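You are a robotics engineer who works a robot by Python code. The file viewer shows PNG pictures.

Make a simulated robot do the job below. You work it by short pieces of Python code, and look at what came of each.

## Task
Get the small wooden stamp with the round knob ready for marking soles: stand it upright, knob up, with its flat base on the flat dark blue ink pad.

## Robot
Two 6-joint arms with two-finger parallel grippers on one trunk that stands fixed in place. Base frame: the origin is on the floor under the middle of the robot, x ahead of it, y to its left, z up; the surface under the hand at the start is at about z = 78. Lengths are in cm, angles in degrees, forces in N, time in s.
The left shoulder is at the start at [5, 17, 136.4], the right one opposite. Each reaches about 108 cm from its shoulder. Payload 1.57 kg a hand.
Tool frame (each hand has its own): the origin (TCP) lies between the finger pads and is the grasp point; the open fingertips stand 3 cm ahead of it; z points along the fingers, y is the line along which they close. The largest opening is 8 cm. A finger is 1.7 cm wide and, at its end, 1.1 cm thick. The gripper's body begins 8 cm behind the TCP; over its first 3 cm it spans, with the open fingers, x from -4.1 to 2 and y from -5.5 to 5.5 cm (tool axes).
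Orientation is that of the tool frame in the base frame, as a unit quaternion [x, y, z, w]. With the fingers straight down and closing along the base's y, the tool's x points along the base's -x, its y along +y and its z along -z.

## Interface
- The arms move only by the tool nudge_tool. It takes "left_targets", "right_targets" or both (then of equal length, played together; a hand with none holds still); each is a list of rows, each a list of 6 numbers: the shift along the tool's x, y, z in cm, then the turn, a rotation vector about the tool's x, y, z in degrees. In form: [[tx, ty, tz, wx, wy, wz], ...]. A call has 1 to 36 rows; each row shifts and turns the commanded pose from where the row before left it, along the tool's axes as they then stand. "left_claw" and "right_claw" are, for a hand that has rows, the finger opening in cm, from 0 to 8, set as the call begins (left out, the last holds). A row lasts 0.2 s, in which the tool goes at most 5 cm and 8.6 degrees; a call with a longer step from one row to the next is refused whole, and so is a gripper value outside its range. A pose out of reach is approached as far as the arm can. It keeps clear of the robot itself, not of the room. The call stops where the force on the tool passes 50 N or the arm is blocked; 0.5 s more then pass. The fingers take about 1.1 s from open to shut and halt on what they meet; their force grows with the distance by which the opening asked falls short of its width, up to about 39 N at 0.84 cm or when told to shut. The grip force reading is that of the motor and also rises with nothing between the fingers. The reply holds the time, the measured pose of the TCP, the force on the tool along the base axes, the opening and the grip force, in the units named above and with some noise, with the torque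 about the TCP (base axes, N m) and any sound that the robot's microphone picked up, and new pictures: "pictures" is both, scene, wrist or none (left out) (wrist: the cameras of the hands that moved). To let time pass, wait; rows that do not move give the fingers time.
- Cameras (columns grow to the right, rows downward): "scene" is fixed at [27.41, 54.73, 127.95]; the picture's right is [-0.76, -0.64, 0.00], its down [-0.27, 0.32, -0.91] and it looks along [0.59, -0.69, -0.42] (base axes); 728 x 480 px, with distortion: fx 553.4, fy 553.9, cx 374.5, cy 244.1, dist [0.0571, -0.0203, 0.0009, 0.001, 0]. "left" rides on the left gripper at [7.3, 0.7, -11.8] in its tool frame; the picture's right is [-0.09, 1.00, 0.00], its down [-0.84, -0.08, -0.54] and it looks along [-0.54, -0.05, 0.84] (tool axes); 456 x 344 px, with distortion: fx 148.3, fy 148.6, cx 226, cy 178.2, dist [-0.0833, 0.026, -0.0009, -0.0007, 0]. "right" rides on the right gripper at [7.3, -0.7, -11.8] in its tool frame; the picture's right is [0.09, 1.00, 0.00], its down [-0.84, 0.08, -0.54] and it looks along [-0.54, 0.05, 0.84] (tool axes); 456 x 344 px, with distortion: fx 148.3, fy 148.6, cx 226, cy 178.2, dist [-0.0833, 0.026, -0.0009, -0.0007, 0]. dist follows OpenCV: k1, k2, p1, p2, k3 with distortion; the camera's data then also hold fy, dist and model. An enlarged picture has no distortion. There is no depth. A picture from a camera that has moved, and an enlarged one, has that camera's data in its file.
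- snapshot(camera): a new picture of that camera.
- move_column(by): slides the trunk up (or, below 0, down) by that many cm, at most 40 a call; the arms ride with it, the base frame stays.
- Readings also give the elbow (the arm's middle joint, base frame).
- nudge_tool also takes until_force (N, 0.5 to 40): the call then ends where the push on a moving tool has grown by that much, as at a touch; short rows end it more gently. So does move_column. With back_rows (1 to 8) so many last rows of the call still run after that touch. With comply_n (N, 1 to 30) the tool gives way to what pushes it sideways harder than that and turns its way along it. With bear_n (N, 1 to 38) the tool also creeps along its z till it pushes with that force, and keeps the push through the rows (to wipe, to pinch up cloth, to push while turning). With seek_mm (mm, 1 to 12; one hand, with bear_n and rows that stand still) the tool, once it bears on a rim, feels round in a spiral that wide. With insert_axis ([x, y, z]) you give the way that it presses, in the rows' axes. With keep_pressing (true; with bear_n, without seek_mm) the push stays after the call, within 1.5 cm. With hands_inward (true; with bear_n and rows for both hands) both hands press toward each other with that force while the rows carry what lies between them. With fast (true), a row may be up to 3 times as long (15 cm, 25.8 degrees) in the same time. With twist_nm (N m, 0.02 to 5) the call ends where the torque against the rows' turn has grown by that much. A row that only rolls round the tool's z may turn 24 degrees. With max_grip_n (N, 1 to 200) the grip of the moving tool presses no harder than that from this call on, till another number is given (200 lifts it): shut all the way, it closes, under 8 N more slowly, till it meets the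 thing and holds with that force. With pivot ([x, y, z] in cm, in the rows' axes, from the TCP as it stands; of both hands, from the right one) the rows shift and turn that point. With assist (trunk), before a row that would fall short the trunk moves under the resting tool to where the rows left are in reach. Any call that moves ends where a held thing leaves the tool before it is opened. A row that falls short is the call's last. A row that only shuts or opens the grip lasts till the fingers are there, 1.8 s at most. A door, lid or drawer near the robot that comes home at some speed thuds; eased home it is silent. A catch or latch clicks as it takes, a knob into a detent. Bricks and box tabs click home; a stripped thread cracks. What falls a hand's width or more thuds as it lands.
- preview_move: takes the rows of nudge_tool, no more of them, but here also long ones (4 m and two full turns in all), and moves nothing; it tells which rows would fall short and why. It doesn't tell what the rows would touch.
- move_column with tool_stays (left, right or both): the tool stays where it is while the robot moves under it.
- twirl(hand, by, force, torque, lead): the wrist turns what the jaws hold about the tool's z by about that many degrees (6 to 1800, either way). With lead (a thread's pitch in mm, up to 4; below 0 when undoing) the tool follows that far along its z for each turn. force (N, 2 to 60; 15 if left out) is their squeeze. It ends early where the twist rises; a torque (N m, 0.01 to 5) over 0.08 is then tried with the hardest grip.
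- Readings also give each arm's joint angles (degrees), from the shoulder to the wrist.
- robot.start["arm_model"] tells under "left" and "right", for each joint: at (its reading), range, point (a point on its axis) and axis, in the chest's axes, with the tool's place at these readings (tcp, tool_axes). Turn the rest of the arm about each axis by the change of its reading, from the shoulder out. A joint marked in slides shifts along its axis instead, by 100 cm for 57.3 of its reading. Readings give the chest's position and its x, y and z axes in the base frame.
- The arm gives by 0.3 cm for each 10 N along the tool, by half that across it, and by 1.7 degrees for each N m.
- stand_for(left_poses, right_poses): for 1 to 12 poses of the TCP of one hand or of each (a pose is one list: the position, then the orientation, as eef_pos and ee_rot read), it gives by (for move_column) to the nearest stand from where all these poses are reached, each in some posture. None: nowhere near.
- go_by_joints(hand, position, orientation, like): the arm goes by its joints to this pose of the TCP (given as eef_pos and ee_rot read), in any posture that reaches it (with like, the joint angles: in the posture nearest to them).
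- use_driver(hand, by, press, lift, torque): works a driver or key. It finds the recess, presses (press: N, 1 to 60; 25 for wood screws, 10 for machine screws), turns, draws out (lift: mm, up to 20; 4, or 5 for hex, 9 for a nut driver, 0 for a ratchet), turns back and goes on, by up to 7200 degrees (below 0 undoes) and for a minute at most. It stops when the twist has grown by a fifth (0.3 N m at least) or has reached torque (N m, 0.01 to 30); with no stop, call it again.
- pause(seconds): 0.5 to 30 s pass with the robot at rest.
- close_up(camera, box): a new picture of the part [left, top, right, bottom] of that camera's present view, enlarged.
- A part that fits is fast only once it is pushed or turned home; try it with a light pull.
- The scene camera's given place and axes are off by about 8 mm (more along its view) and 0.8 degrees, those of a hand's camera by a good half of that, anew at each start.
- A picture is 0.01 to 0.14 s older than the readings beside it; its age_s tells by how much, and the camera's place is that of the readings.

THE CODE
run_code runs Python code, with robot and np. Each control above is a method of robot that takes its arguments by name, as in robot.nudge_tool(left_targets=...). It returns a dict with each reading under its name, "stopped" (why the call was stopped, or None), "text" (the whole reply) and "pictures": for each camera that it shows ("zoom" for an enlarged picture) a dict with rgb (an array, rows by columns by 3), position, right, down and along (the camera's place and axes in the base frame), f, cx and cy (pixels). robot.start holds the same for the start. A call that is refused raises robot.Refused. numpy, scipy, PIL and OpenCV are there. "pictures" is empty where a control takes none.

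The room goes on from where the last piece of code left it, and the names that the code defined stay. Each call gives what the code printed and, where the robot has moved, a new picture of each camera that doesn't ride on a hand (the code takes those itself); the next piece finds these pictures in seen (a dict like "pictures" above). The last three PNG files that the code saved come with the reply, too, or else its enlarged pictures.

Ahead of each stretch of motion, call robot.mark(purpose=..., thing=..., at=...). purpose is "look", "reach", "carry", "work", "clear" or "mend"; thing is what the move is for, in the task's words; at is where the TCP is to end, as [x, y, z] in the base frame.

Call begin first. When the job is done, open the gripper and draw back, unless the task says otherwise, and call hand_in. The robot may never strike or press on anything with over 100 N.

Request:
begin()

```text
The code runs in /workdir/runs/start0.
t: 0.0
left_eef_pos: [79.37, 17.05, 114.29]
left_ee_rot: [0.001, 1.0, 0.0, 0.001]
left_wrist_force: [0.5, 0.4, -0.1]
left_ft_torque: [-0.01, 0.0, -0.03]
left_opening: 7.99
left_grasp_force: 0.0
left_joint angles: [0.0, 0.0, 9.0, 10.6, 0.0, -90.0, 0.0]
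left_elbow: [69.61, 17.16, 136.33]
right_eef_pos: [67.31, -24.95, 114.21]
right_ee_rot: [0.0, 1.0, 0.0, 0.0]
right_wrist_force: [0.2, 0.4, 0.2]
right_ft_torque: [0.0, 0.01, 0.0]
right_opening: 8.02
right_grasp_force: 0.0
right_joint angles: [7.2, 0.0, 5.8, 7.3, 0.0, -90.0, -7.2]
right_elbow: [57.21, -23.85, 136.47]
trunk travel left (down, up): [-86.9, 10.1]
chest position: [0.07, -0.06, 136.32]
chest axes: [[1.0, 0.0, -0.0008], [0.0, 1.0, 0.0001], [0.0008, -0.0001, 1.0]]
at 0 s; pictures: scene
```

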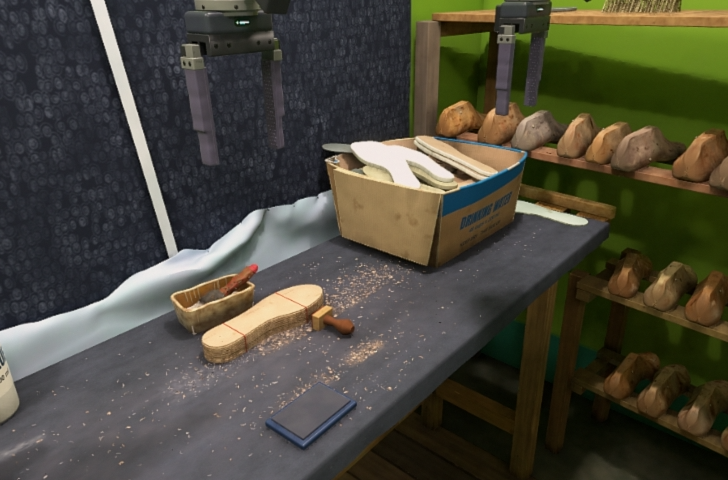

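```python
from PIL import Image
import json
print(robot.start.keys())
print(robot.start['arm_model'])
print({k:{kk:vv for kk,vv in v.items() if kk!='rgb'} for k,v in robot.start['pictures'].items()})
r=robot.close_up(camera='scene',box=[290,285,380,355]); z1=r['pictures']['zoom']; Image.fromarray(z1['rgb']).save('a.png')
r=robot.close_up(camera='scene',box=[250,365,370,460]); z2=r['pictures']['zoom']; Image.fromarray(z2['rgb']).save('b.png')
r=robot.snapshot(camera='left'); L0=r['pictures']['left']; 
r=robot.snapshot(camera='right'); R0=r['pictures']['right']
Image.fromarray(np.hstack([L0['rgb'],R0['rgb']])).resize((1824,688)).save('c.png')
print({kk:vv for kk,vv in z1.items() if kk!='rgb'}, z1['rgb'].shape)
```

```text
dict_keys(['stopped', 'text', 't', 'left_eef_pos', 'left_ee_rot', 'left_wrist_force', 'left_ft_torque', 'left_opening', 'left_grasp_force', 'left_joint angles', 'left_elbow', 'right_eef_pos', 'right_ee_rot', 'right_wrist_force', 'right_ft_torque', 'right_opening', 'right_grasp_force', 'right_joint angles', 'right_elbow', 'trunk travel left (down, up)', 'chest position', 'chest axes', 'pictures', 'arm_model'])
{'left': {'at': [0.0, 0.0, 8.98, 10.64, 0.0, -90.0, 0.0], 'range': [[-107.0, 107.0], [0.0, 0.0], [0.0, 14.0], [0.0, 14.0], [-164.0, 164.0], [-115.0, 115.0], [-172.0, 172.0]], 'point': [[4.9, 17.01, -10.93], [4.9, 17.01, 0.07], [48.57, 17.01, 0.1], [69.15, 17.01, 0.12], [69.15, 17.01, 0.12], [79.15, 17.01, 0.13], [79.16, 17.01, -6.37]], 'axis': [[-0.0008, 0.0001, 1.0], [0.0, 0.0, 0.0], [1.0, 0.0, 0.0008], [1.0, 0.0, 0.0008], [-1.0, 0.0, -0.0008], [0.0, -1.0, 0.0001], [-0.0007, 0.0001, 1.0]], 'slides': [False, False, True, True, False, False, False], 'tcp': [79.17, 17.01, -21.87], 'tool_axes': [[-1.0, 0.0, -0.0007], [0.0, 1.0, -0.0001], [0.0007, -0.0001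, -1.0]]}, 'right': {'at': [7.2, 0.0, 5.77, 7.28, 0.0, -90.0, -7.2], 'range': [[-107.0, 107.0], [0.0, 0.0], [0.0, 14.0], [0.0, 14.0], [-164.0, 164.0], [-115.0, 115.0], [-172.0, 172.0]], 'point': [[4.9, -16.99, -10.93], [4.9, -16.99, 0.07], [42.67, -21.76, 0.1], [57.26, -23.6, 0.11], [57.26, -23.6, 0.11], [67.18, -24.86, 0.12], [67.18, -24.86, -6.38]], 'axis': [[0.0008, -0.0001, -1.0], [0.0, 0.0, 0.0], [0.9921, -0.1254, 0.0008], [0.9921, -0.1254, 0.0008], [0.9921, -0.1254, 0.0008], [-0.1254, -0.9921, 0.0001], [0.0007, -0.0002, -1.0]], 'slides': [False, False, True, True, False, False, False], 'tcp': [67.19, -24.86, -21.88], 'tool_axes': [[-1.0, 0.0001, -0.0007], [0.0, 1.0, -0.0002], [0.0007, -0.0002, -1.0]]}}
{'scene': {'position': array([ 27.41,  54.73, 127.95]), 'right': array([-0.7644, -0.6448,  0.    ]), 'down': array([-0.2705,  0.3207, -0.9077]), 'along': array([ 0.5853, -0.6939, -0.4195]), 'f': 553.4, 'cx': 374.5, 'cy': 244.1, 'fy': 553.9, 'dist': array([ 0.0571, -0.0203,  0.0009,  0.001 ,  0.    ]), 'model': 'radial', 'age_s': 0.023}, 'right': {'position': array([ 60.04, -25.56, 125.99]), 'right': array([-9.180e-02,  9.958e-01, -8.000e-04]), 'down': array([0.8371, 0.0777, 0.5414]), 'along': array([ 0.5392,  0.0491, -0.8407]), 'f': 148.3, 'cx': 226.0, 'cy': 178.2, 'fy': 148.6, 'dist': array([-0.0833,  0.026 , -0.0009, -0.0007,  0.    ]), 'model': 'radial', 'age_s': 0.016}, 'left': {'position': array([ 71.88,  17.66, 126.1 ]), 'right': array([ 0.092 ,  0.9958, -0.0015]), 'down': array([ 0.8376, -0.0766,  0.541 ]), 'along': array([ 0.5385, -0.0511, -0.841 ]), 'f': 148.3, 'cx': 226.0, 'cy': 178.2, 'fy': 148.6, 'dist': array([-0.0833,  0.026 , -0.0009, -0.0007,  0.    ]), 'model': 'radial', 'age_s': 0.014}}
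{'position': array([ 27.41,  54.73, 127.95]), 'right': array([-0.7644, -0.6448,  0.    ]), 'down': array([-0.2705,  0.3207, -0.9077]), 'along': array([ 0.5853, -0.6939, -0.4195]), 'f': 3803.3, 'cx': 635.0, 'cy': -280.4, 'age_s': 0.023} (479, 728, 3)
at 0 s; pictures: a.png, b.png, c.png
```

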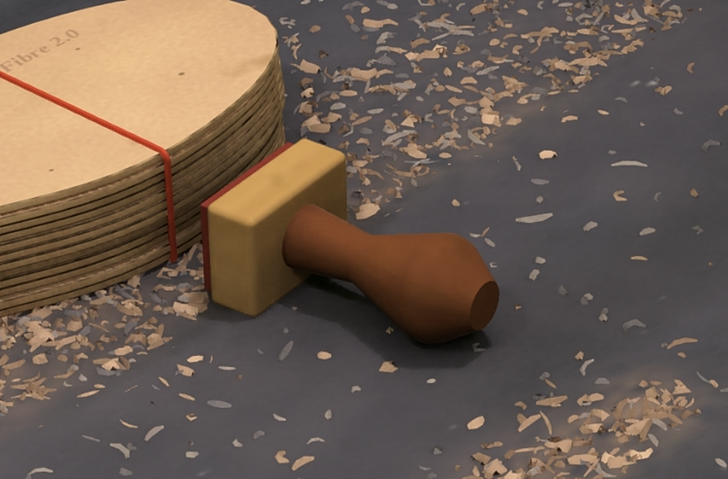

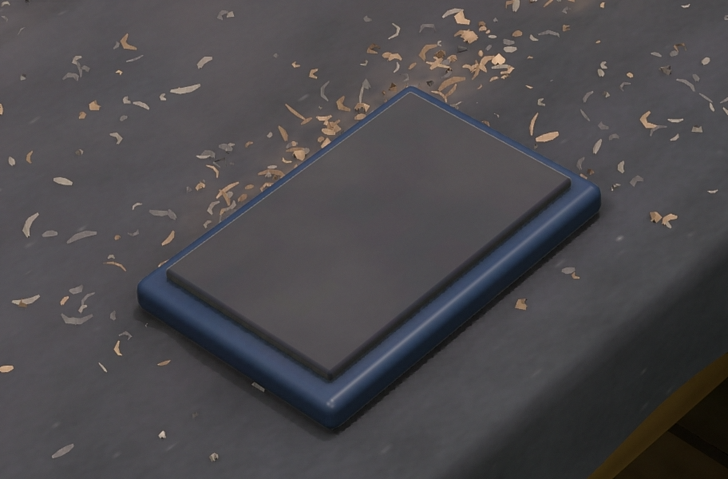

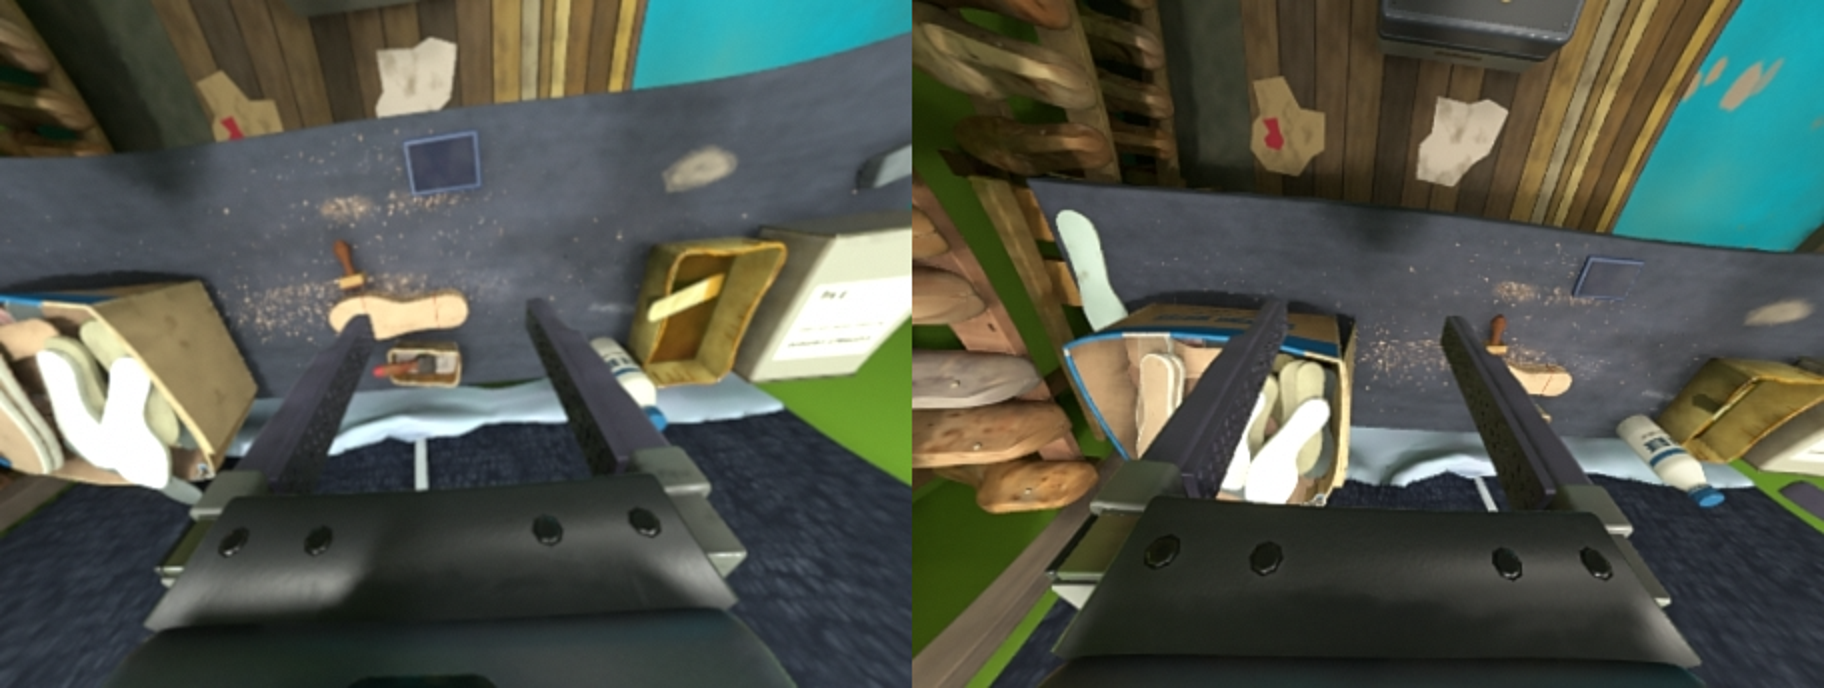

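```python
import cv2
from scipy.spatial.transform import Rotation as Rot
np.set_printoptions(precision=2,suppress=True)
def ray(c,u,v):
    if 'dist' in c and c['dist'] is not None:
        K=np.array([[c['f'],0,c['cx']],[0,c.get('fy',c['f']),c['cy']],[0,0,1.]])
        x,y=cv2.undistortPoints(np.array([[[u,v]]],float),K,np.array(c['dist'],float))[0,0]
    else:
        x,y=(u-c['cx'])/c['f'],(v-c['cy'])/c['f']
    d=np.array(c['along'])+x*np.array(c['right'])+y*np.array(c['down'])
    return np.array(c['position'],float),d/np.linalg.norm(d)
def onz(c,u,v,z):
    p,d=ray(c,u,v); return p+d*(z-p[2])/d[2]
def proj(c,P):
    P=np.atleast_2d(P)-c['position']; X=np.stack([P@c['right'],P@c['down'],P@c['along']],1)
    K=np.array([[c['f'],0,c['cx']],[0,c.get('fy',c['f']),c['cy']],[0,0,1.]])
    return cv2.projectPoints(X,np.zeros(3),np.zeros(3),K,np.array(c.get('dist',np.zeros(5)),float))[0][:,0]
def tri(*obs):
    A=np.zeros((3,3));b=np.zeros(3);rs=[ray(*o) for o in obs]
    for p,d in rs:
        M=np.eye(3)-np.outer(d,d);A+=M;b+=M@p
    X=np.linalg.solve(A,b)
    return X,[round(float(np.linalg.norm(np.cross(X-p,d))),2) for p,d in rs]
S0=robot.start['pictures']['scene']
print('base corner bottom',onz(z1,253,316,78),onz(z1,212,302,78))
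for z in (80.5,81,81.5): print('top',z,onz(z1,250,224,z),onz(z1,346,152,z),onz(z1,303,138,z),onz(z1,208,208,z))
print('knob end',onz(z1,485,305,79.5),'neck',onz(z1,305,238,79.6))
print('pad',[onz(z2,*p,79.3) for p in [(168,270),(410,91),(571,179),(331,371)]])
print('pad low',onz(z2,335,432,78))
print('edge',[onz(S0,*p,78) for p in [(310,478),(450,362),(606,232),(608,222)]])
print('box bottom',[onz(S0,*p,78) for p in [(341,237),(432,268),(514,222)]])
r=robot.close_up(camera='left',box=[140,105,216,165]); zl=r['pictures']['zoom']; Image.fromarray(zl['rgb']).save('a.png')
r=robot.close_up(camera='right',box=[260,140,336,200]); zr=r['pictures']['zoom']; Image.fromarray(zr['rgb']).save('b.png')
r=robot.close_up(camera='left',box=[185,50,261,110]); zlp=r['pictures']['zoom']; Image.fromarray(zlp['rgb']).save('c.png')
```

```text
base corner bottom [82.5   3.27 78.  ] [83.66  3.48 78.  ]
top 80.5 [82.5   3.22 80.5 ] [83.02 -0.5  80.5 ] [84.26 -0.3  80.5 ] [83.74  3.36 80.5 ]
top 81 [81.92  3.76 81.  ] [82.44  0.08 81.  ] [83.66  0.28 81.  ] [83.15  3.9  81.  ]
top 81.5 [81.34  4.3  81.5 ] [81.85  0.66 81.5 ] [83.06  0.86 81.5 ] [82.55  4.44 81.5 ]
knob end [77.12  1.09 79.5 ] neck [82.13  1.84 79.6 ]
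pad [array([71.86, 21.91, 79.3 ]), array([72.18, 13.31, 79.3 ]), array([66.55, 13.12, 79.3 ]), array([66.35, 21.66, 79.3 ])]
pad low [65.9  22.05 78.  ]
edge [array([62.47, 24.37, 78.  ]), array([62.04, -3.52, 78.  ]), array([ 61.74, -66.21,  78.  ]), array([ 63.47, -72.37,  78.  ])]
box bottom [array([105.18, -25.97,  78.  ]), array([ 81.25, -26.63,  78.  ]), array([ 80.07, -58.43,  78.  ])]
at 0 s; pictures: a.png, b.png, c.png
```

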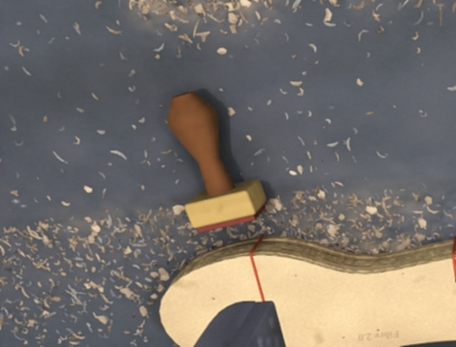

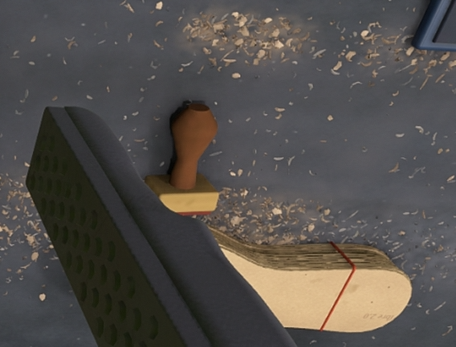

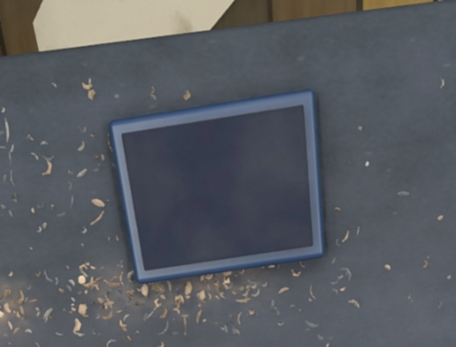

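```python
print('knob end',tri((z1,485,305),(zl,181,94),(zr,198,107)), tri((zl,181,94),(zr,198,107)))
print('top corner +y handle side',tri((z1,250,224),(zl,247,190),(zr,218,194)),tri((zl,247,190),(zr,218,194)))
print('top corner -y handle side',tri((z1,346,152),(zl,186,205),(zr,161,193)),tri((zl,186,205),(zr,161,193)))
for a,b in zip([(168,270),(410,91),(571,179),(331,371)],[(313,246),(143,270),(122,134),(304,104)]):
    print('pad',tri((z2,*a),(zlp,*b)), onz(zlp,*b,79.3))
for c,pts in ((zl,[(181,94,79.4),(193,121,79.4),(220,190,79.3),(247,190,80.6),(186,205,80.6),(196,232,80.6),(253,217,80.6)]),(zr,[(198,107,79.4),(194,127,79.4),(183,183,79.3),(218,194,80.6),(161,193,80.6)])):
    print([onz(c,*p) for p in pts])
print('knob width',np.linalg.norm(onz(zl,168,124,79.4)-onz(zl,216,111,79.4)),'neck',np.linalg.norm(onz(zl,199,167,79.4)-onz(zl,222,161,79.4)))
# box top
for nm,a in (('near-left top',(443,195)),('near right top',(528,153)),('far-left top',(326,160))):
    print(nm,[onz(S0,*a,z) for z in (90,93,96)])
print(tri((S0,443,195),(R0,(1341-912)/2,338/2)), tri((S0,528,153),(R0,(1066-912)/2,343/2)))
import inspect
print([m for m in dir(robot) if not m.startswith('_')])
```

```text
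knob end (array([79.12, -0.3 , 78.81]), [0.91, 0.55, 0.72]) (array([79.2 , -0.29, 80.05]), [0.06, 0.06])
top corner +y handle side (array([84.27,  2.3 , 80.23]), [0.96, 0.45, 0.77]) (array([84.29,  2.3 , 81.39]), [0.03, 0.03])
top corner -y handle side (array([84.67, -1.35, 80.29]), [0.92, 0.52, 0.66]) (array([84.71, -1.28, 81.33]), [0.08, 0.08])
pad (array([73.72, 20.89, 77.48]), [0.28, 0.28]) [73.83 20.97 79.3 ]
pad (array([74.09, 11.74, 77.31]), [0.15, 0.15]) [74.09 12.09 79.3 ]
pad (array([68.1 , 11.67, 77.46]), [0.14, 0.14]) [68.33 12.   79.3 ]
pad (array([67.73, 20.75, 77.74]), [0.21, 0.21]) [68.  20.8 79.3]
[array([79.36, -0.56, 79.4 ]), array([80.79, -0.33, 79.4 ]), array([84.7 ,  0.04, 79.3 ]), array([84.48,  2.04, 80.6 ]), array([85.  , -1.62, 80.6 ]), array([86.6 , -1.52, 80.6 ]), array([86.03,  1.98, 80.6 ])]
[array([79.41,  0.07, 79.4 ]), array([80.77,  0.29, 79.4 ]), array([84.85,  1.02, 79.3 ]), array([84.75,  2.8 , 80.6 ]), array([85.02, -0.88, 80.6 ])]
knob width 2.8613958967303224 neck 1.4077030499598917
near-left top [array([ 85.02, -35.01,  90.  ]), array([ 80.46, -27.92,  93.  ]), array([ 75.91, -20.83,  96.  ])]
near right top [array([ 86.06, -74.68,  90.  ]), array([ 81.43, -64.45,  93.  ]), array([ 76.79, -54.22,  96.  ])]
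far-left top [array([120.76, -37.65,  90.  ]), array([113.38, -30.35,  93.  ]), array([106.  , -23.05,  96.  ])]
(array([ 79.07, -26.62,  93.38]), [0.54, 0.54]) (array([ 82.05, -64.27,  93.13]), [0.66, 0.66])
['Refused', 'start']
at 0 s; pictures: none, as the robot has not moved
```

```python
def Rgrasp(h,th):
    h,th=np.radians([h,th]); z=np.array([np.cos(h)*np.cos(th),np.sin(h)*np.cos(th),-np.sin(th)]); y=np.array([-np.sin(h),np.cos(h),0]); return Rot.from_matrix(np.stack([np.cross(y,z),y,z],1))
def Rplace(h,th):
    h,th=np.radians([h,th]); z=np.array([np.cos(h)*np.sin(th),np.sin(h)*np.sin(th),-np.cos(th)]); y=-np.array([-np.sin(h),np.cos(h),0]); return Rot.from_matrix(np.stack([np.cross(y,z),y,z],1))
def rows_from(poses):
    out=[]
    for (p0,R0_),(p1,R1_) in zip(poses[:-1],poses[1:]):
        out.append([float(v) for v in np.r_[R0_.inv().apply(np.array(p1)-np.array(p0)),np.degrees((R0_.inv()*R1_).as_rotvec())]])
    return out
def line(p0,R0_,p1,R1_,n,ease=False):
    p0=np.array(p0,float);p1=np.array(p1,float);rv=(R0_.inv()*R1_).as_rotvec()
    s=np.linspace(0,1,n+1)
    if ease: s=0.5*s+0.5*(3*s**2-2*s**3)
    return [(p0+(p1-p0)*t,R0_*Rot.from_rotvec(rv*t)) for t in s]
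def pose(r,h='left'): return np.array(r[h+'_eef_pos'],float),Rot.from_quat(r[h+'_ee_rot'])
st=robot.start
pL,RL=pose(st); pR,RR=pose(st,'right')
Rg=Rgrasp(8.5,60); Rp=Rplace(88,60)
pg=np.array([80.7,0,79.6])-2.2*Rg.apply([0,0,1]); pp=np.array([71.1,16.4,85.])-2.2*Rp.apply([0,0,1])
print(robot.stand_for(left_poses=[list(pg)+list(Rg.as_quat())])['text'])
print(robot.stand_for(left_poses=[list(pp)+list(Rp.as_quat())])['text'])
print(robot.stand_for(left_poses=[list(pg)+list(Rg.as_quat()),list(pp)+list(Rp.as_quat())])['text'])
for rows in ([[0,0,2,0,0,0]],[[0,0,5,0,0,0]]*5):
    print(robot.preview_move(left_targets=rows)['text'])
    print(robot.preview_move(left_targets=rows,right_targets=rows)['text'])
print(robot.preview_move(left_targets=rows_from(line(pL,RL,pg,Rg,10)+line(pg,Rg,pp,Rp,15)[1:]))['text'])
```

```text
by: None
by: None
by: None
left hand would fall short: row 1 (row 1: the arm can't take that pose from this posture; short by 2.0 cm and 0.0 degrees; no clear posture reaches the last pose from here; with assist the robot looks for a place from which the rows are in reach)
left hand would fall short: row 1 (row 1: the arm can't take that pose from this posture; short by 2.0 cm and 0.0 degrees; no clear posture reaches the last pose from here; with assist the robot looks for a place from which the rows are in reach)
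right hand would fall short: row 1 (row 1: the arm can't take that pose from this posture; short by 2.0 cm and 0.0 degrees; no clear posture reaches the last pose from here; with assist the robot looks for a place from which the rows are in reach)
left hand would fall short: row 1, 2, 3, 4, 5 (row 1: the arm can't take that pose from this posture; short by 4.9 cm and 0.0 degrees; the last pose is in reach with the trunk moved by -25.0 cm; with assist the robot looks for a place from which the rows are in reach)
left hand would fall short: row 1, 2, 3, 4, 5 (row 1: the arm can't take that pose from this posture; short by 4.9 cm and 0.0 degrees; the last pose is in reach with the trunk moved by -25.0 cm; with assist the robot looks for a place from which the rows are in reach)
right hand would fall short: row 1, 2, 3, 4, 5 (row 1: the arm can't take that pose from this posture; short by 4.9 cm and 0.0 degrees; the last pose is in reach with the trunk moved by -25.0 cm; with assist the robot looks for a place from which the rows are in reach)
left hand would fall short: row 1, 2, 3, 4, 5, 6, 7, 8, 9, 10, 11, 12, 13, 18, 19, 20, 21, 22, 23, 24, 25 (row 1: the arm can't take that pose from this posture; short by 3.6 cm and 3.0 degrees; no clear posture reaches the last pose from here; with assist the robot looks for a place from which the rows are in reach)
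at 0 s; pictures: scene
```

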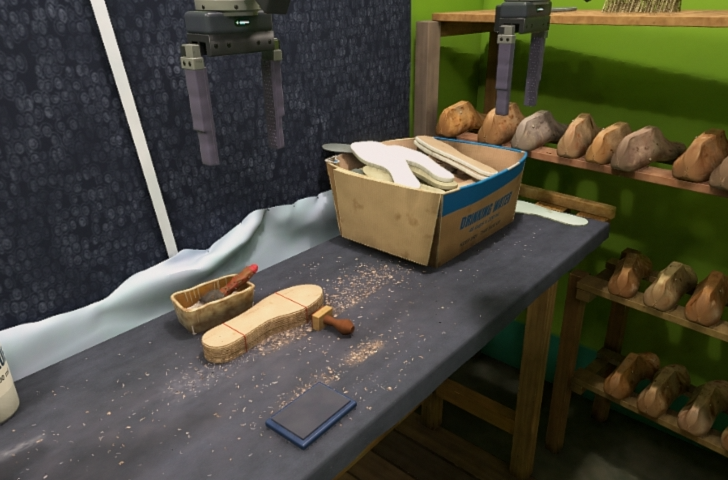

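```python
from scipy.optimize import least_squares
AM=robot.start['arm_model']
def fk(q,h='left'):
    m=AM[h]; T=np.eye(4)
    for i in range(7):
        a=np.array(m['axis'][i],float)
        if np.linalg.norm(a)<.5: continue
        a/=np.linalg.norm(a); d=q[i]-m['at'][i]; M=np.eye(4)
        if m['slides'][i]: M[:3,3]=a*d*100/57.3
        else:
            Rm=Rot.from_rotvec(a*np.radians(d)).as_matrix(); p=np.array(m['point'][i]); M[:3,:3]=Rm; M[:3,3]=p-Rm@p
        T=T@M
    return T[:3,:3]@np.array(m['tcp'])+T[:3,3], Rot.from_matrix(T[:3,:3]@np.array(m['tool_axes']).T)
def ik(p,R,q0,h='left'):
    def mk(x): return np.array([x[0],0,x[1]/2,x[1]/2,x[2],x[3],x[4]])
    def f(x):
        P,Q=fk(mk(x),h); return np.r_[P[:2]-p[:2],np.degrees((Q.inv()*R).as_rotvec())]
    s=least_squares(f,[q0[0],q0[2]+q0[3],q0[4],q0[5],q0[6]]); q=mk(s.x)
    return q,p[2]-fk(q,h)[0][2],s.cost
q0=np.array(st['left_joint angles'])
qg,zg,c=ik(pg,Rg,q0); print(qg,zg,c)
for h in (60,75,88,100):
    Rp=Rplace(h,60); pp=np.array([71.1,16.4,85.])-2.2*Rp.apply([0,0,1])
    q=qg
    for P,Q in line(pg,Rg,pp,Rp,10): q,zz,c=ik(P,Q,q)
    print(h,q,zz,c,np.degrees((Rg.inv()*Rp).magnitude()))
LW=22.0
def wrist(p,R): return np.array(p)-LW*R.apply([0,0,1])
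def wpath(p0,R0_,p1,R1_,n,ease=True):
    # straight in xy and orientation; height follows from a level wrist
    wz=wrist(p0,R0_)[2]; out=[]
    for P,Q in line(p0,R0_,p1,R1_,n,ease):
        P=P.copy(); P[2]=wz+LW*Q.apply([0,0,1])[2]; out.append((P,Q))
    return out
pathL=wpath(pL,RL,pg,Rg,7); pathR=wpath(pR,RR,[53,-24,0],RR,7)
print(pathL[-1][0],pg)
print(robot.preview_move(left_targets=rows_from(pathL),right_targets=rows_from(pathR))['text'])
print(np.array(rows_from(pathL)))
```

```text
[-16.41   0.     7.6    7.6  -13.65 -63.07  28.19] 100.43220514179505 8.115752048680213e-28
60 [-18.6    0.     5.38   5.38 -59.49 -80.16 -95.8 ] 96.98216879843352 3.718885028561105e-28 144.21895733527793
75 [-18.94   0.     6.94   6.94 -59.93 -93.42 -88.07] 96.97856247246331 3.524660596702132e-27 134.3768443287837
88 [ -18.22    0.      8.28    8.28  -58.98 -104.02  -81.76] 96.97523203414679 9.567925857405827e-28 126.23636821774164
100 [ -16.92    0.      9.45    9.45  -57.08 -113.11  -75.79] 96.97220300914107 3.263668264881028e-28 119.13778646469483
[ 79.61  -0.16 117.24] [79.61 -0.16 81.51]
every row is in reach
[[-0.03 -1.71 -0.03 -0.22 -2.96 -0.83]
 [-0.01 -2.46 -0.16 -0.32 -4.26 -1.2 ]
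 [ 0.01 -2.91 -0.36 -0.38 -5.04 -1.42]
 [ 0.02 -3.05 -0.58 -0.4  -5.3  -1.5 ]
 [-0.01 -2.9  -0.73 -0.38 -5.04 -1.42]
 [-0.05 -2.44 -0.75 -0.32 -4.26 -1.2 ]
 [-0.07 -1.69 -0.58 -0.22 -2.96 -0.83]]
at 0 s; pictures: scene
```

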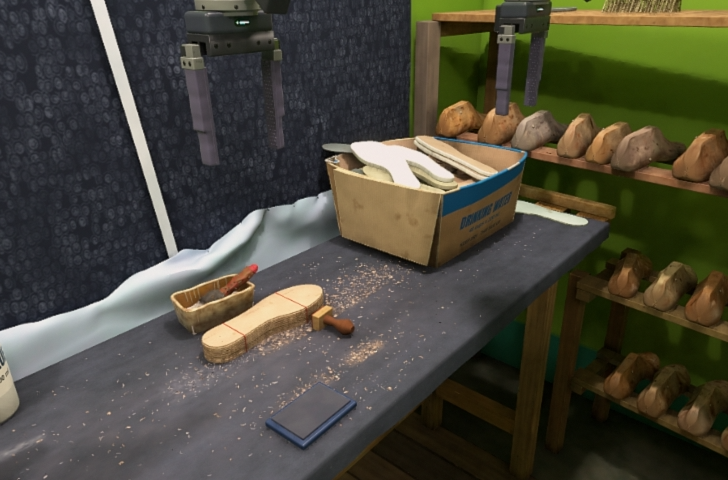

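```python
robot.mark(purpose='reach',thing='small wooden stamp',at=[79.6,-0.2,81.6])
r=robot.nudge_tool(left_targets=rows_from(pathL),right_targets=rows_from(pathR),left_claw=5.5,pictures='wrist'); print(r['text'])
L1=r['pictures']['left']; R1=r['pictures']['right']
u,v=proj(L1,[82.5,0,79.5])[0]; zl1=robot.close_up(camera='left',box=[int(u-38),int(v-29),int(u+38),int(v+29)])['pictures']['zoom']
u,v=proj(L1,[71,16.4,79.3])[0]; zp1=robot.close_up(camera='left',box=[int(u-50),max(0,int(v-38)),int(u+50),max(0,int(v-38))+76])['pictures']['zoom']
assert r['stopped'] is None and r['right_eef_pos'][0]<55
r=robot.move_column(by=-27); print(r['text'])
L2=robot.snapshot(camera='left')['pictures']['left']
u,v=proj(L2,[82.5,0,79.5])[0]; zl2=robot.close_up(camera='left',box=[int(u-53),int(v-40),int(u+53),int(v+40)])['pictures']['zoom']
Image.fromarray(np.hstack([zl1['rgb'],cv2.resize(zp1['rgb'],zl1['rgb'].shape[1::-1])])).save('a.png'); print(zl1['rgb'].shape,zp1['rgb'].shape)
Image.fromarray(L2['rgb']).resize((912,688)).save('b.png'); Image.fromarray(cv2.resize(zl2['rgb'],None,fx=2,fy=2,interpolation=cv2.INTER_CUBIC)).save('c.png')
```

```text
t: 2.6
left_eef_pos: [79.4, -0.15, 117.22]
left_ee_rot: [-0.072, 0.963, 0.018, 0.258]
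left_wrist_force: [-0.5, 0.5, -0.3]
left_ft_torque: [0.0, 0.0, 0.0]
left_opening: 5.5
left_grasp_force: 0.1
left_joint angles: [-16.3, 0.0, 6.7, 8.3, -13.4, -63.0, 28.1]
left_elbow: [59.04, 1.24, 136.31]
right_eef_pos: [53.16, -23.88, 114.4]
right_ee_rot: [0.0, 1.0, 0.0, 0.0]
right_wrist_force: [0.6, 0.2, 0.0]
right_ft_torque: [-0.01, 0.0, 0.01]
right_opening: 8.02
right_grasp_force: 0.1
right_joint angles: [8.1, 0.0, 1.7, 3.2, 0.0, -90.1, -8.1]
right_elbow: [43.29, -22.39, 136.42]
left joints allow a turn about the tool's z of: [200.0, -140.0]
right joints allow a turn about the tool's z of: [180.0, -160.0]
trunk travel left (down, up): [-86.9, 10.1]
chest position: [0.03, -0.1, 136.31]
chest axes: [[1.0, 0.0, -0.0005], [0.0, 1.0, 0.0003], [0.0005, -0.0003, 1.0]]
t: 6.2
left_eef_pos: [79.49, 0.0, 90.15]
left_ee_rot: [-0.072, 0.964, 0.018, 0.257]
left_wrist_force: [-0.4, 0.2, -0.5]
left_ft_torque: [0.02, 0.01, -0.01]
left_opening: 5.5
left_grasp_force: 0.0
left_joint angles: [-16.3, 0.0, 6.7, 8.3, -13.4, -63.1, 28.1]
left_elbow: [58.9, 1.03, 109.29]
right_eef_pos: [53.08, -23.88, 87.37]
right_ee_rot: [0.0, 1.0, 0.0, 0.0]
right_wrist_force: [0.0, -1.2, 0.1]
right_ft_torque: [0.0, 0.03, 0.0]
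right_opening: 8.02
right_grasp_force: 0.0
right_joint angles: [8.1, 0.0, 1.7, 3.2, 0.0, -90.0, -8.1]
right_elbow: [42.98, -22.28, 109.27]
trunk travel left (down, up): [-59.9, 37.1]
chest position: [0.1, -0.07, 109.42]
chest axes: [[1.0, 0.0, -0.0004], [0.0, 1.0, 0.0003], [0.0004, -0.0003, 1.0]]
(347, 456, 3) (347, 456, 3)
at 6 s; pictures: scene, a.png, b.png, c.png
```

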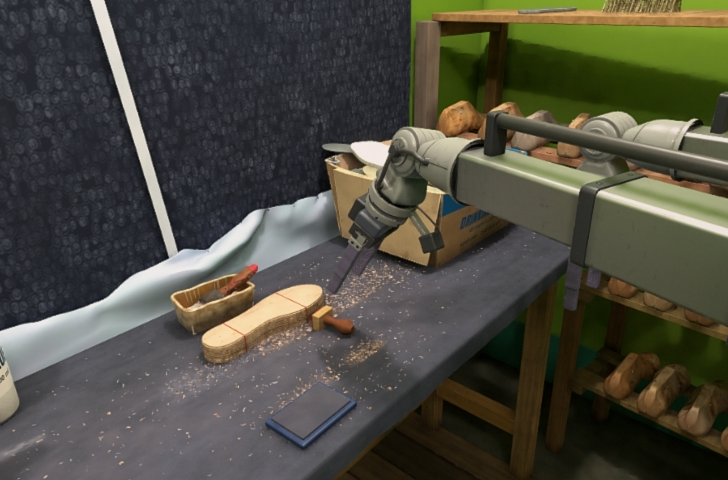

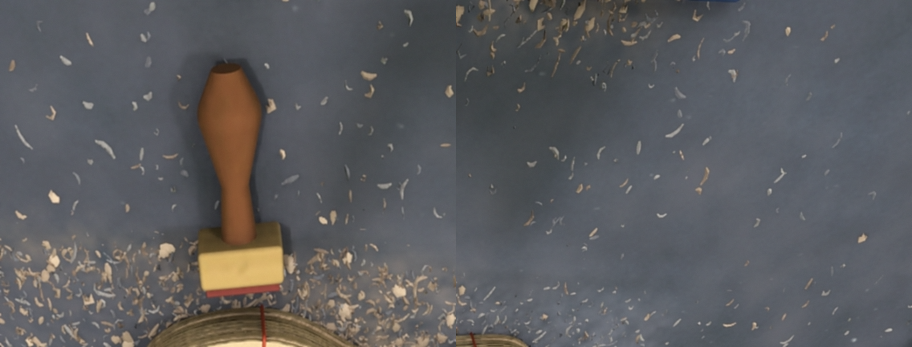

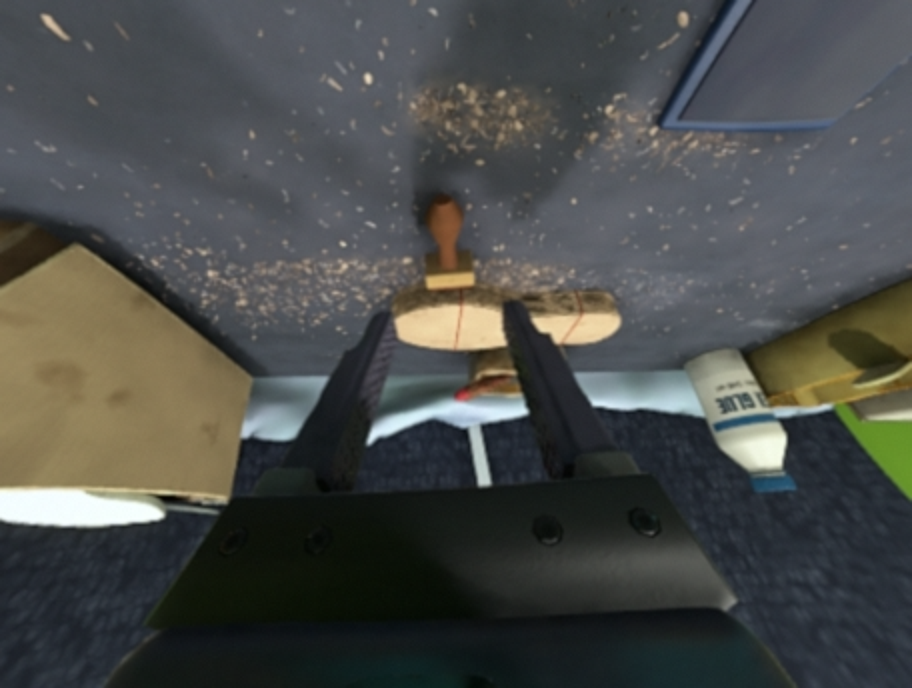

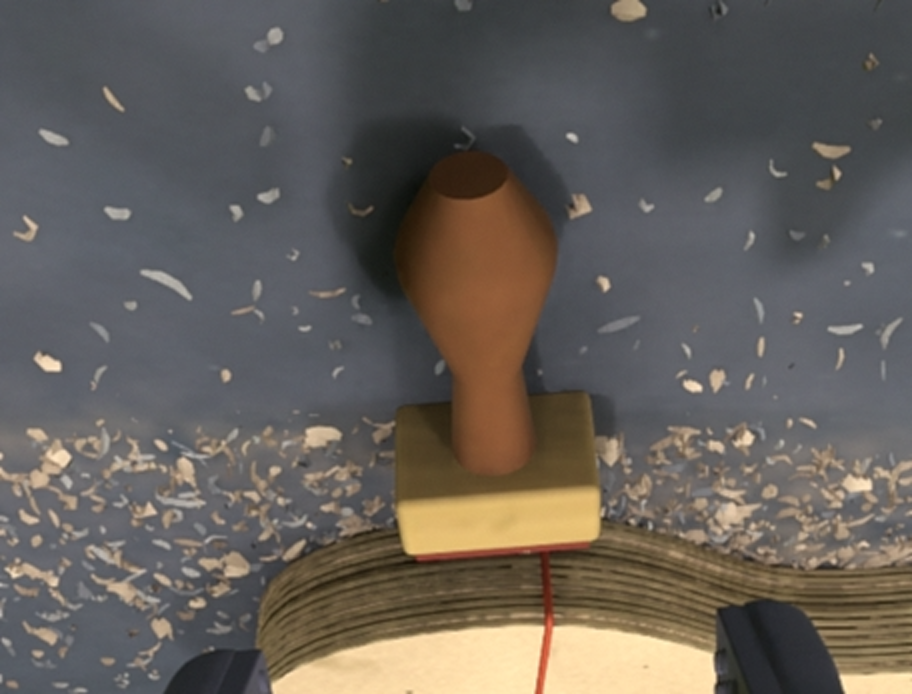

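```python
p2,R2=pose(r)
print('knob end',tri((zl,181,94),(zl1,226,68),(zl2,469/2,175/2)),tri((zl,181,94),(zl2,469/2,175/2)))
print('corner +y',tri((zl,247,190),(zl1,283,247),(zl2,599/2,486/2)))
print('corner -y',tri((zl,186,205),(zl1,200,253),(zl2,397/2,500/2)))
print('low corner +y',tri((zl,261,180),(zl1,279,223),(zl2,590/2,392/2)))
print('chip',tri((zl,231,111),(zl1,272,106),(zl2,579/2,206/2)))
for z in (79.1,79.4,79.7):
    print(z,'end',onz(zl2,469/2,175/2,z),'wide',onz(zl2,395/2,258/2,z),onz(zl2,557/2,246/2,z),'mid',onz(zl2,476/2,252/2,z),'base',onz(zl2,494/2,445/2,z))
    print('   1:','end',onz(zl1,226,68,z),'wide',onz(zl1,198,116,z),onz(zl1,263,111,z),'base',onz(zl1,240,237,z))
print('low',onz(zl2,590/2,392/2,78),onz(zl2,397/2,406/2,78))
zf=robot.close_up(camera='left',box=[160,130,290,228])['pictures']['zoom']
im=cv2.resize(zf['rgb'],None,fx=2,fy=2,interpolation=cv2.INTER_CUBIC); im=(255*(im/255.)**.6).astype(np.uint8)
for s in (-1,1):
  for x in (-.85,0,.85):
    for z in (3,0,-3):
        u,v=proj(zf,p2+R2.apply([x,s*2.75,z]))[0]*2; cv2.circle(im,(int(u),int(v)),3,(255,0,0),-1)
Image.fromarray(im).save('a.png')
zs=robot.close_up(camera='scene',box=[290,220,470,350])['pictures']['zoom']; Image.fromarray(zs['rgb']).save('b.png')
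zp2=robot.close_up(camera='left',box=[320,0,440,90])['pictures']['zoom']; Image.fromarray(cv2.resize(zp2['rgb'],None,fx=2,fy=2,interpolation=cv2.INTER_CUBIC)).save('c.png')
```

```text
knob end (array([79.12, -0.21, 79.62]), [0.31, 0.07, 0.26]) (array([79.15, -0.26, 79.56]), [0.28, 0.28])
corner +y (array([84.23,  2.37, 80.88]), [0.27, 0.07, 0.21])
corner -y (array([84.76, -1.32, 80.75]), [0.28, 0.12, 0.16])
low corner +y (array([84.44,  2.39, 78.21]), [0.26, 0.05, 0.22])
chip (array([80.49,  1.74, 78.28]), [0.27, 0.07, 0.23])
79.1 end [79.22 -0.04 79.1 ] wide [80.71 -1.2  79.1 ] [80.4   1.44 79.1 ] mid [80.55  0.12 79.1 ] base [84.79  0.66 79.1 ]
   1: end [79.27 -0.13 79.1 ] wide [80.72 -1.25 79.1 ] [80.42  1.4  79.1 ] base [84.65  0.59 79.1 ]
79.4 end [79.01 -0.06 79.4 ] wide [80.48 -1.2  79.4 ] [80.17  1.4  79.4 ] mid [80.33  0.1  79.4 ] base [84.49  0.63 79.4 ]
   1: end [79.19 -0.14 79.4 ] wide [80.63 -1.25 79.4 ] [80.33  1.39 79.4 ] base [84.53  0.58 79.4 ]
79.7 end [78.81 -0.08 79.7 ] wide [80.25 -1.2  79.7 ] [79.95  1.36 79.7 ] mid [80.1   0.08 79.7 ] base [84.2  0.6 79.7]
   1: end [79.11 -0.14 79.7 ] wide [80.54 -1.25 79.7 ] [80.25  1.37 79.7 ] base [84.42  0.57 79.7 ]
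low [84.43  2.58 78.  ] [84.89 -1.22 78.  ]
at 6 s; pictures: a.png, b.png, c.png
```

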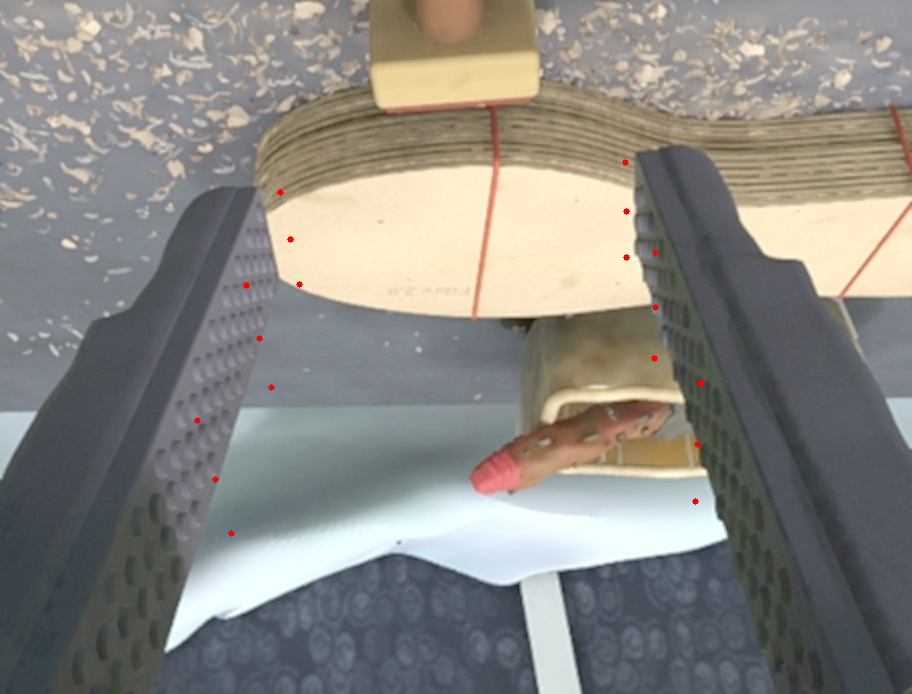

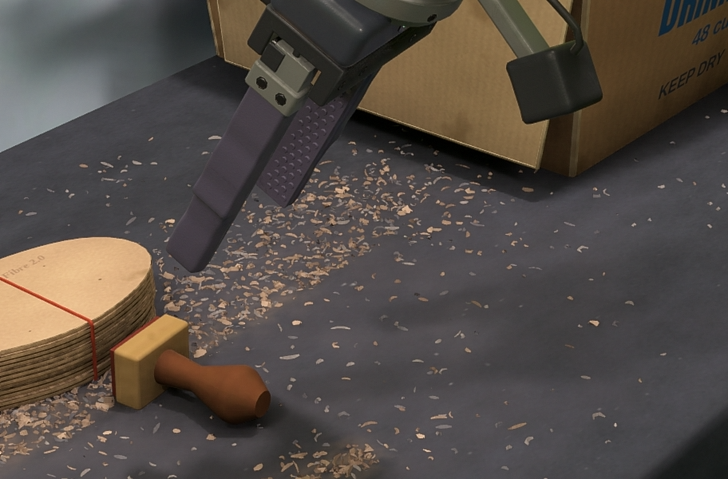

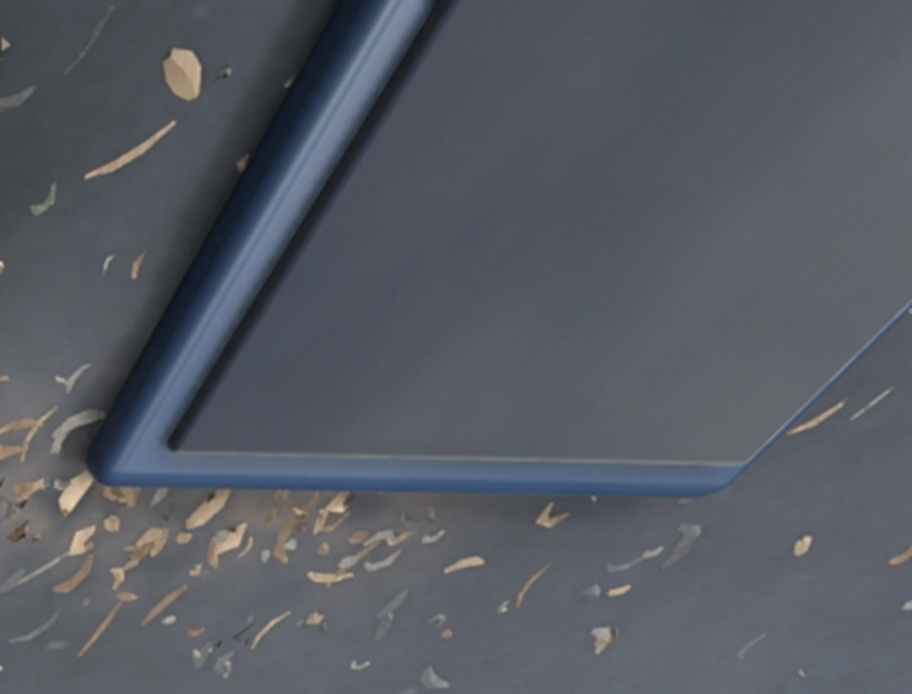

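```python
for nm,t,px in (('near outer +x',[.85,3.85,3],(193,274)),('near outer -x',[-.85,3.85,3],(165,250)),('far inner +x',[.85,-2.75,3],(283,208)),('far inner -x',[-.85,-2.75,3],(256,184))):
    print(nm,proj(zs,p2+R2.apply(t))[0],px)
print('px per cm',zs['f']/88)
print('knob end',proj(zs,[79.1,0,79.45]),(263,403)); print('corner',proj(zs,[84.35,2.5,80.8]),(137,361)); print('corner low',proj(zs,[84.35,2.5,78.15]),(138,410))
print('pad',tri((zlp,143,270),(zp2,172/2,448/2)),tri((zlp,313,246),(zp2,745/2,463/2)))
for z in (79.0,79.3,79.6): print(onz(zp2,172/2,448/2,z),onz(zp2,745/2,463/2,z))
```

```text
near outer +x [166.86 252.24] (193, 274)
near outer -x [136.76 224.77] (165, 250)
far inner +x [257.49 187.73] (283, 208)
far inner -x [228.77 162.09] (256, 184)
px per cm 23.238636363636363
knob end [[246.33 377.15]] (263, 403)
corner [[118.42 332.46]] (137, 361)
corner low [[121.19 383.84]] (138, 410)
pad (array([73.86, 12.19, 79.47]), [0.23, 0.23]) (array([73.63, 21.02, 79.34]), [0.2, 0.2])
[73.81 12.61 79.  ] [73.56 21.5  79.  ]
[73.7  12.38 79.3 ] [73.45 21.12 79.3 ]
[73.59 12.16 79.6 ] [73.34 20.74 79.6 ]
at 6 s; pictures: none, as the robot has not moved
```

```python
robot.mark(purpose='reach',thing='small wooden stamp',at=[79.5,0,81.3])
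r=robot.move_column(by=-8.85,until_force=4); print(r['text'])
p3,R3=pose(r)
zf3=robot.close_up(camera='left',box=[160,110,290,208])['pictures']['zoom']
im=cv2.resize(zf3['rgb'],None,fx=2,fy=2,interpolation=cv2.INTER_CUBIC); Image.fromarray((255*(im/255.)**.7).astype(np.uint8)).save('a.png')
zs3=robot.close_up(camera='scene',box=[290,275,410,355])['pictures']['zoom']; Image.fromarray(zs3['rgb']).save('b.png')
```

```text
t: 12.1
left_eef_pos: [79.4, -0.16, 81.4]
left_ee_rot: [-0.072, 0.964, 0.018, 0.257]
left_wrist_force: [0.3, 0.7, 0.9]
left_ft_torque: [0.01, -0.01, -0.01]
left_opening: 5.5
left_grasp_force: 0.1
left_joint angles: [-16.3, 0.0, 6.8, 8.3, -13.4, -63.1, 28.0]
left_elbow: [58.81, 1.24, 100.34]
right_eef_pos: [53.09, -23.8, 78.55]
right_ee_rot: [0.0, 1.0, 0.0, 0.0]
right_wrist_force: [-0.3, 0.6, 0.5]
right_ft_torque: [-0.01, -0.01, 0.0]
right_opening: 8.02
right_grasp_force: 0.1
right_joint angles: [8.1, 0.0, 1.7, 3.1, 0.0, -90.0, -8.1]
right_elbow: [43.14, -22.3, 100.7]
trunk travel left (down, up): [-51.0, 46.0]
chest position: [0.11, -0.01, 100.59]
chest axes: [[1.0, 0.0, -0.0005], [0.0, 1.0, 0.0003], [0.0005, -0.0003, 1.0]]
at 12 s; pictures: scene, a.png, b.png
```

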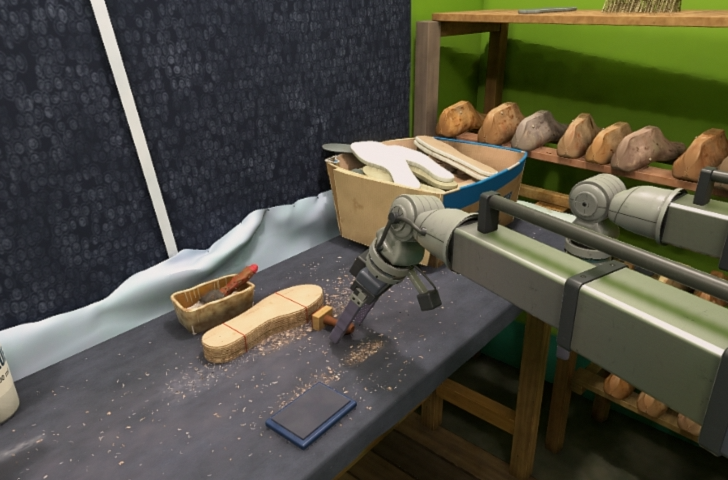

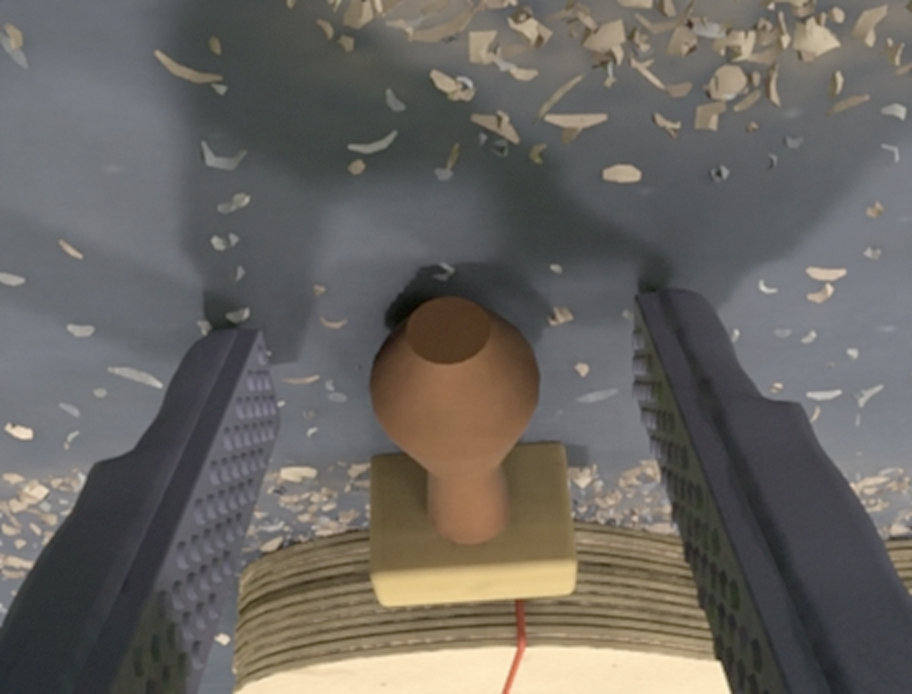

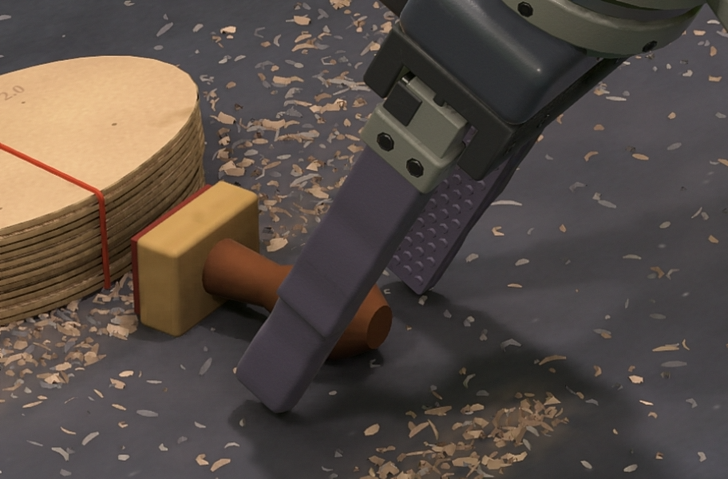

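```python
robot.mark(purpose='reach',thing='small wooden stamp',at=[79.45,-0.1,81.0])
r=robot.move_column(by=-0.33,until_force=3); print(r['stopped'],r['left_eef_pos'],r['left_wrist_force'])
r=robot.nudge_tool(left_targets=[[0]*6],left_claw=0,max_grip_n=25); print(r['text'])
p4,R4=pose(r)
zf4=robot.close_up(camera='left',box=[160,110,290,208])['pictures']['zoom']
zs4=robot.close_up(camera='scene',box=[290,275,410,355])['pictures']['zoom']
assert 2.0<r['left_opening']<3.0
robot.mark(purpose='carry',thing='small wooden stamp',at=[79.45,-0.1,85.0])
r=robot.move_column(by=4); print(r['text'])
p5,R5=pose(r)
zf5=robot.close_up(camera='left',box=[160,110,290,208])['pictures']['zoom']
zs5=robot.close_up(camera='scene',box=[290,255,410,335])['pictures']['zoom']
Image.fromarray(cv2.resize(np.hstack([zf4['rgb'],zf5['rgb']]),None,fx=2,fy=2,interpolation=cv2.INTER_CUBIC)).save('a.png')
Image.fromarray(zs4['rgb']).save('b.png');Image.fromarray(zs5['rgb']).save('c.png')
```

```text
None [79.61, -0.11, 81.13] [-0.1, -0.2, 0.7]
t: 15.1
left_eef_pos: [79.61, -0.12, 81.12]
left_ee_rot: [-0.072, 0.964, 0.019, 0.255]
left_wrist_force: [-0.1, -0.5, 0.4]
left_mean force: [0.0, -0.24, 0.15]
left_ft_torque: [0.0, -0.03, 0.03]
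left_opening: 2.41
left_grasp_force: 20.7
left_joint angles: [-16.3, 0.0, 6.8, 8.3, -13.4, -63.3, 28.0]
left_elbow: [59.01, 1.04, 100.64]
right_eef_pos: [53.1, -23.98, 78.14]
right_ee_rot: [0.0, 1.0, 0.0, 0.0]
right_wrist_force: [0.4, -0.3, 0.1]
right_mean force: [0.06, -0.11, -0.01]
right_ft_torque: [-0.04, 0.01, -0.01]
right_opening: 8.02
right_grasp_force: 0.1
right_joint angles: [8.1, 0.0, 1.7, 3.1, 0.0, -90.0, -8.1]
right_elbow: [43.02, -22.5, 100.38]
left joints allow a turn about the tool's z of: [200.0, -140.0]
trunk travel left (down, up): [-50.7, 46.3]
chest position: [0.01, 0.02, 100.18]
chest axes: [[1.0, 0.0, -0.0004], [0.0, 1.0, 0.0004], [0.0004, -0.0004, 1.0]]
t: 16.3
left_eef_pos: [79.34, -0.07, 84.88]
left_ee_rot: [-0.072, 0.964, 0.019, 0.256]
left_wrist_force: [-0.6, -0.3, -0.5]
left_ft_torque: [-0.01, -0.02, 0.0]
left_opening: 2.41
left_grasp_force: 21.3
left_joint angles: [-16.4, 0.0, 6.8, 8.3, -13.5, -63.2, 28.1]
left_elbow: [59.23, 1.22, 104.18]
right_eef_pos: [53.04, -23.89, 82.05]
right_ee_rot: [0.0, 1.0, 0.0, 0.0]
right_wrist_force: [-0.4, 0.3, -0.9]
right_ft_torque: [-0.01, -0.01, -0.01]
right_opening: 8.02
right_grasp_force: 0.0
right_joint angles: [8.1, 0.0, 1.7, 3.1, 0.0, -90.0, -8.1]
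right_elbow: [43.32, -22.53, 104.25]
trunk travel left (down, up): [-54.7, 42.3]
chest position: [0.04, -0.0, 104.11]
chest axes: [[1.0, 0.0, -0.0005], [0.0, 1.0, 0.0003], [0.0005, -0.0003, 1.0]]
at 16 s; pictures: scene, a.png, b.png, c.png
```

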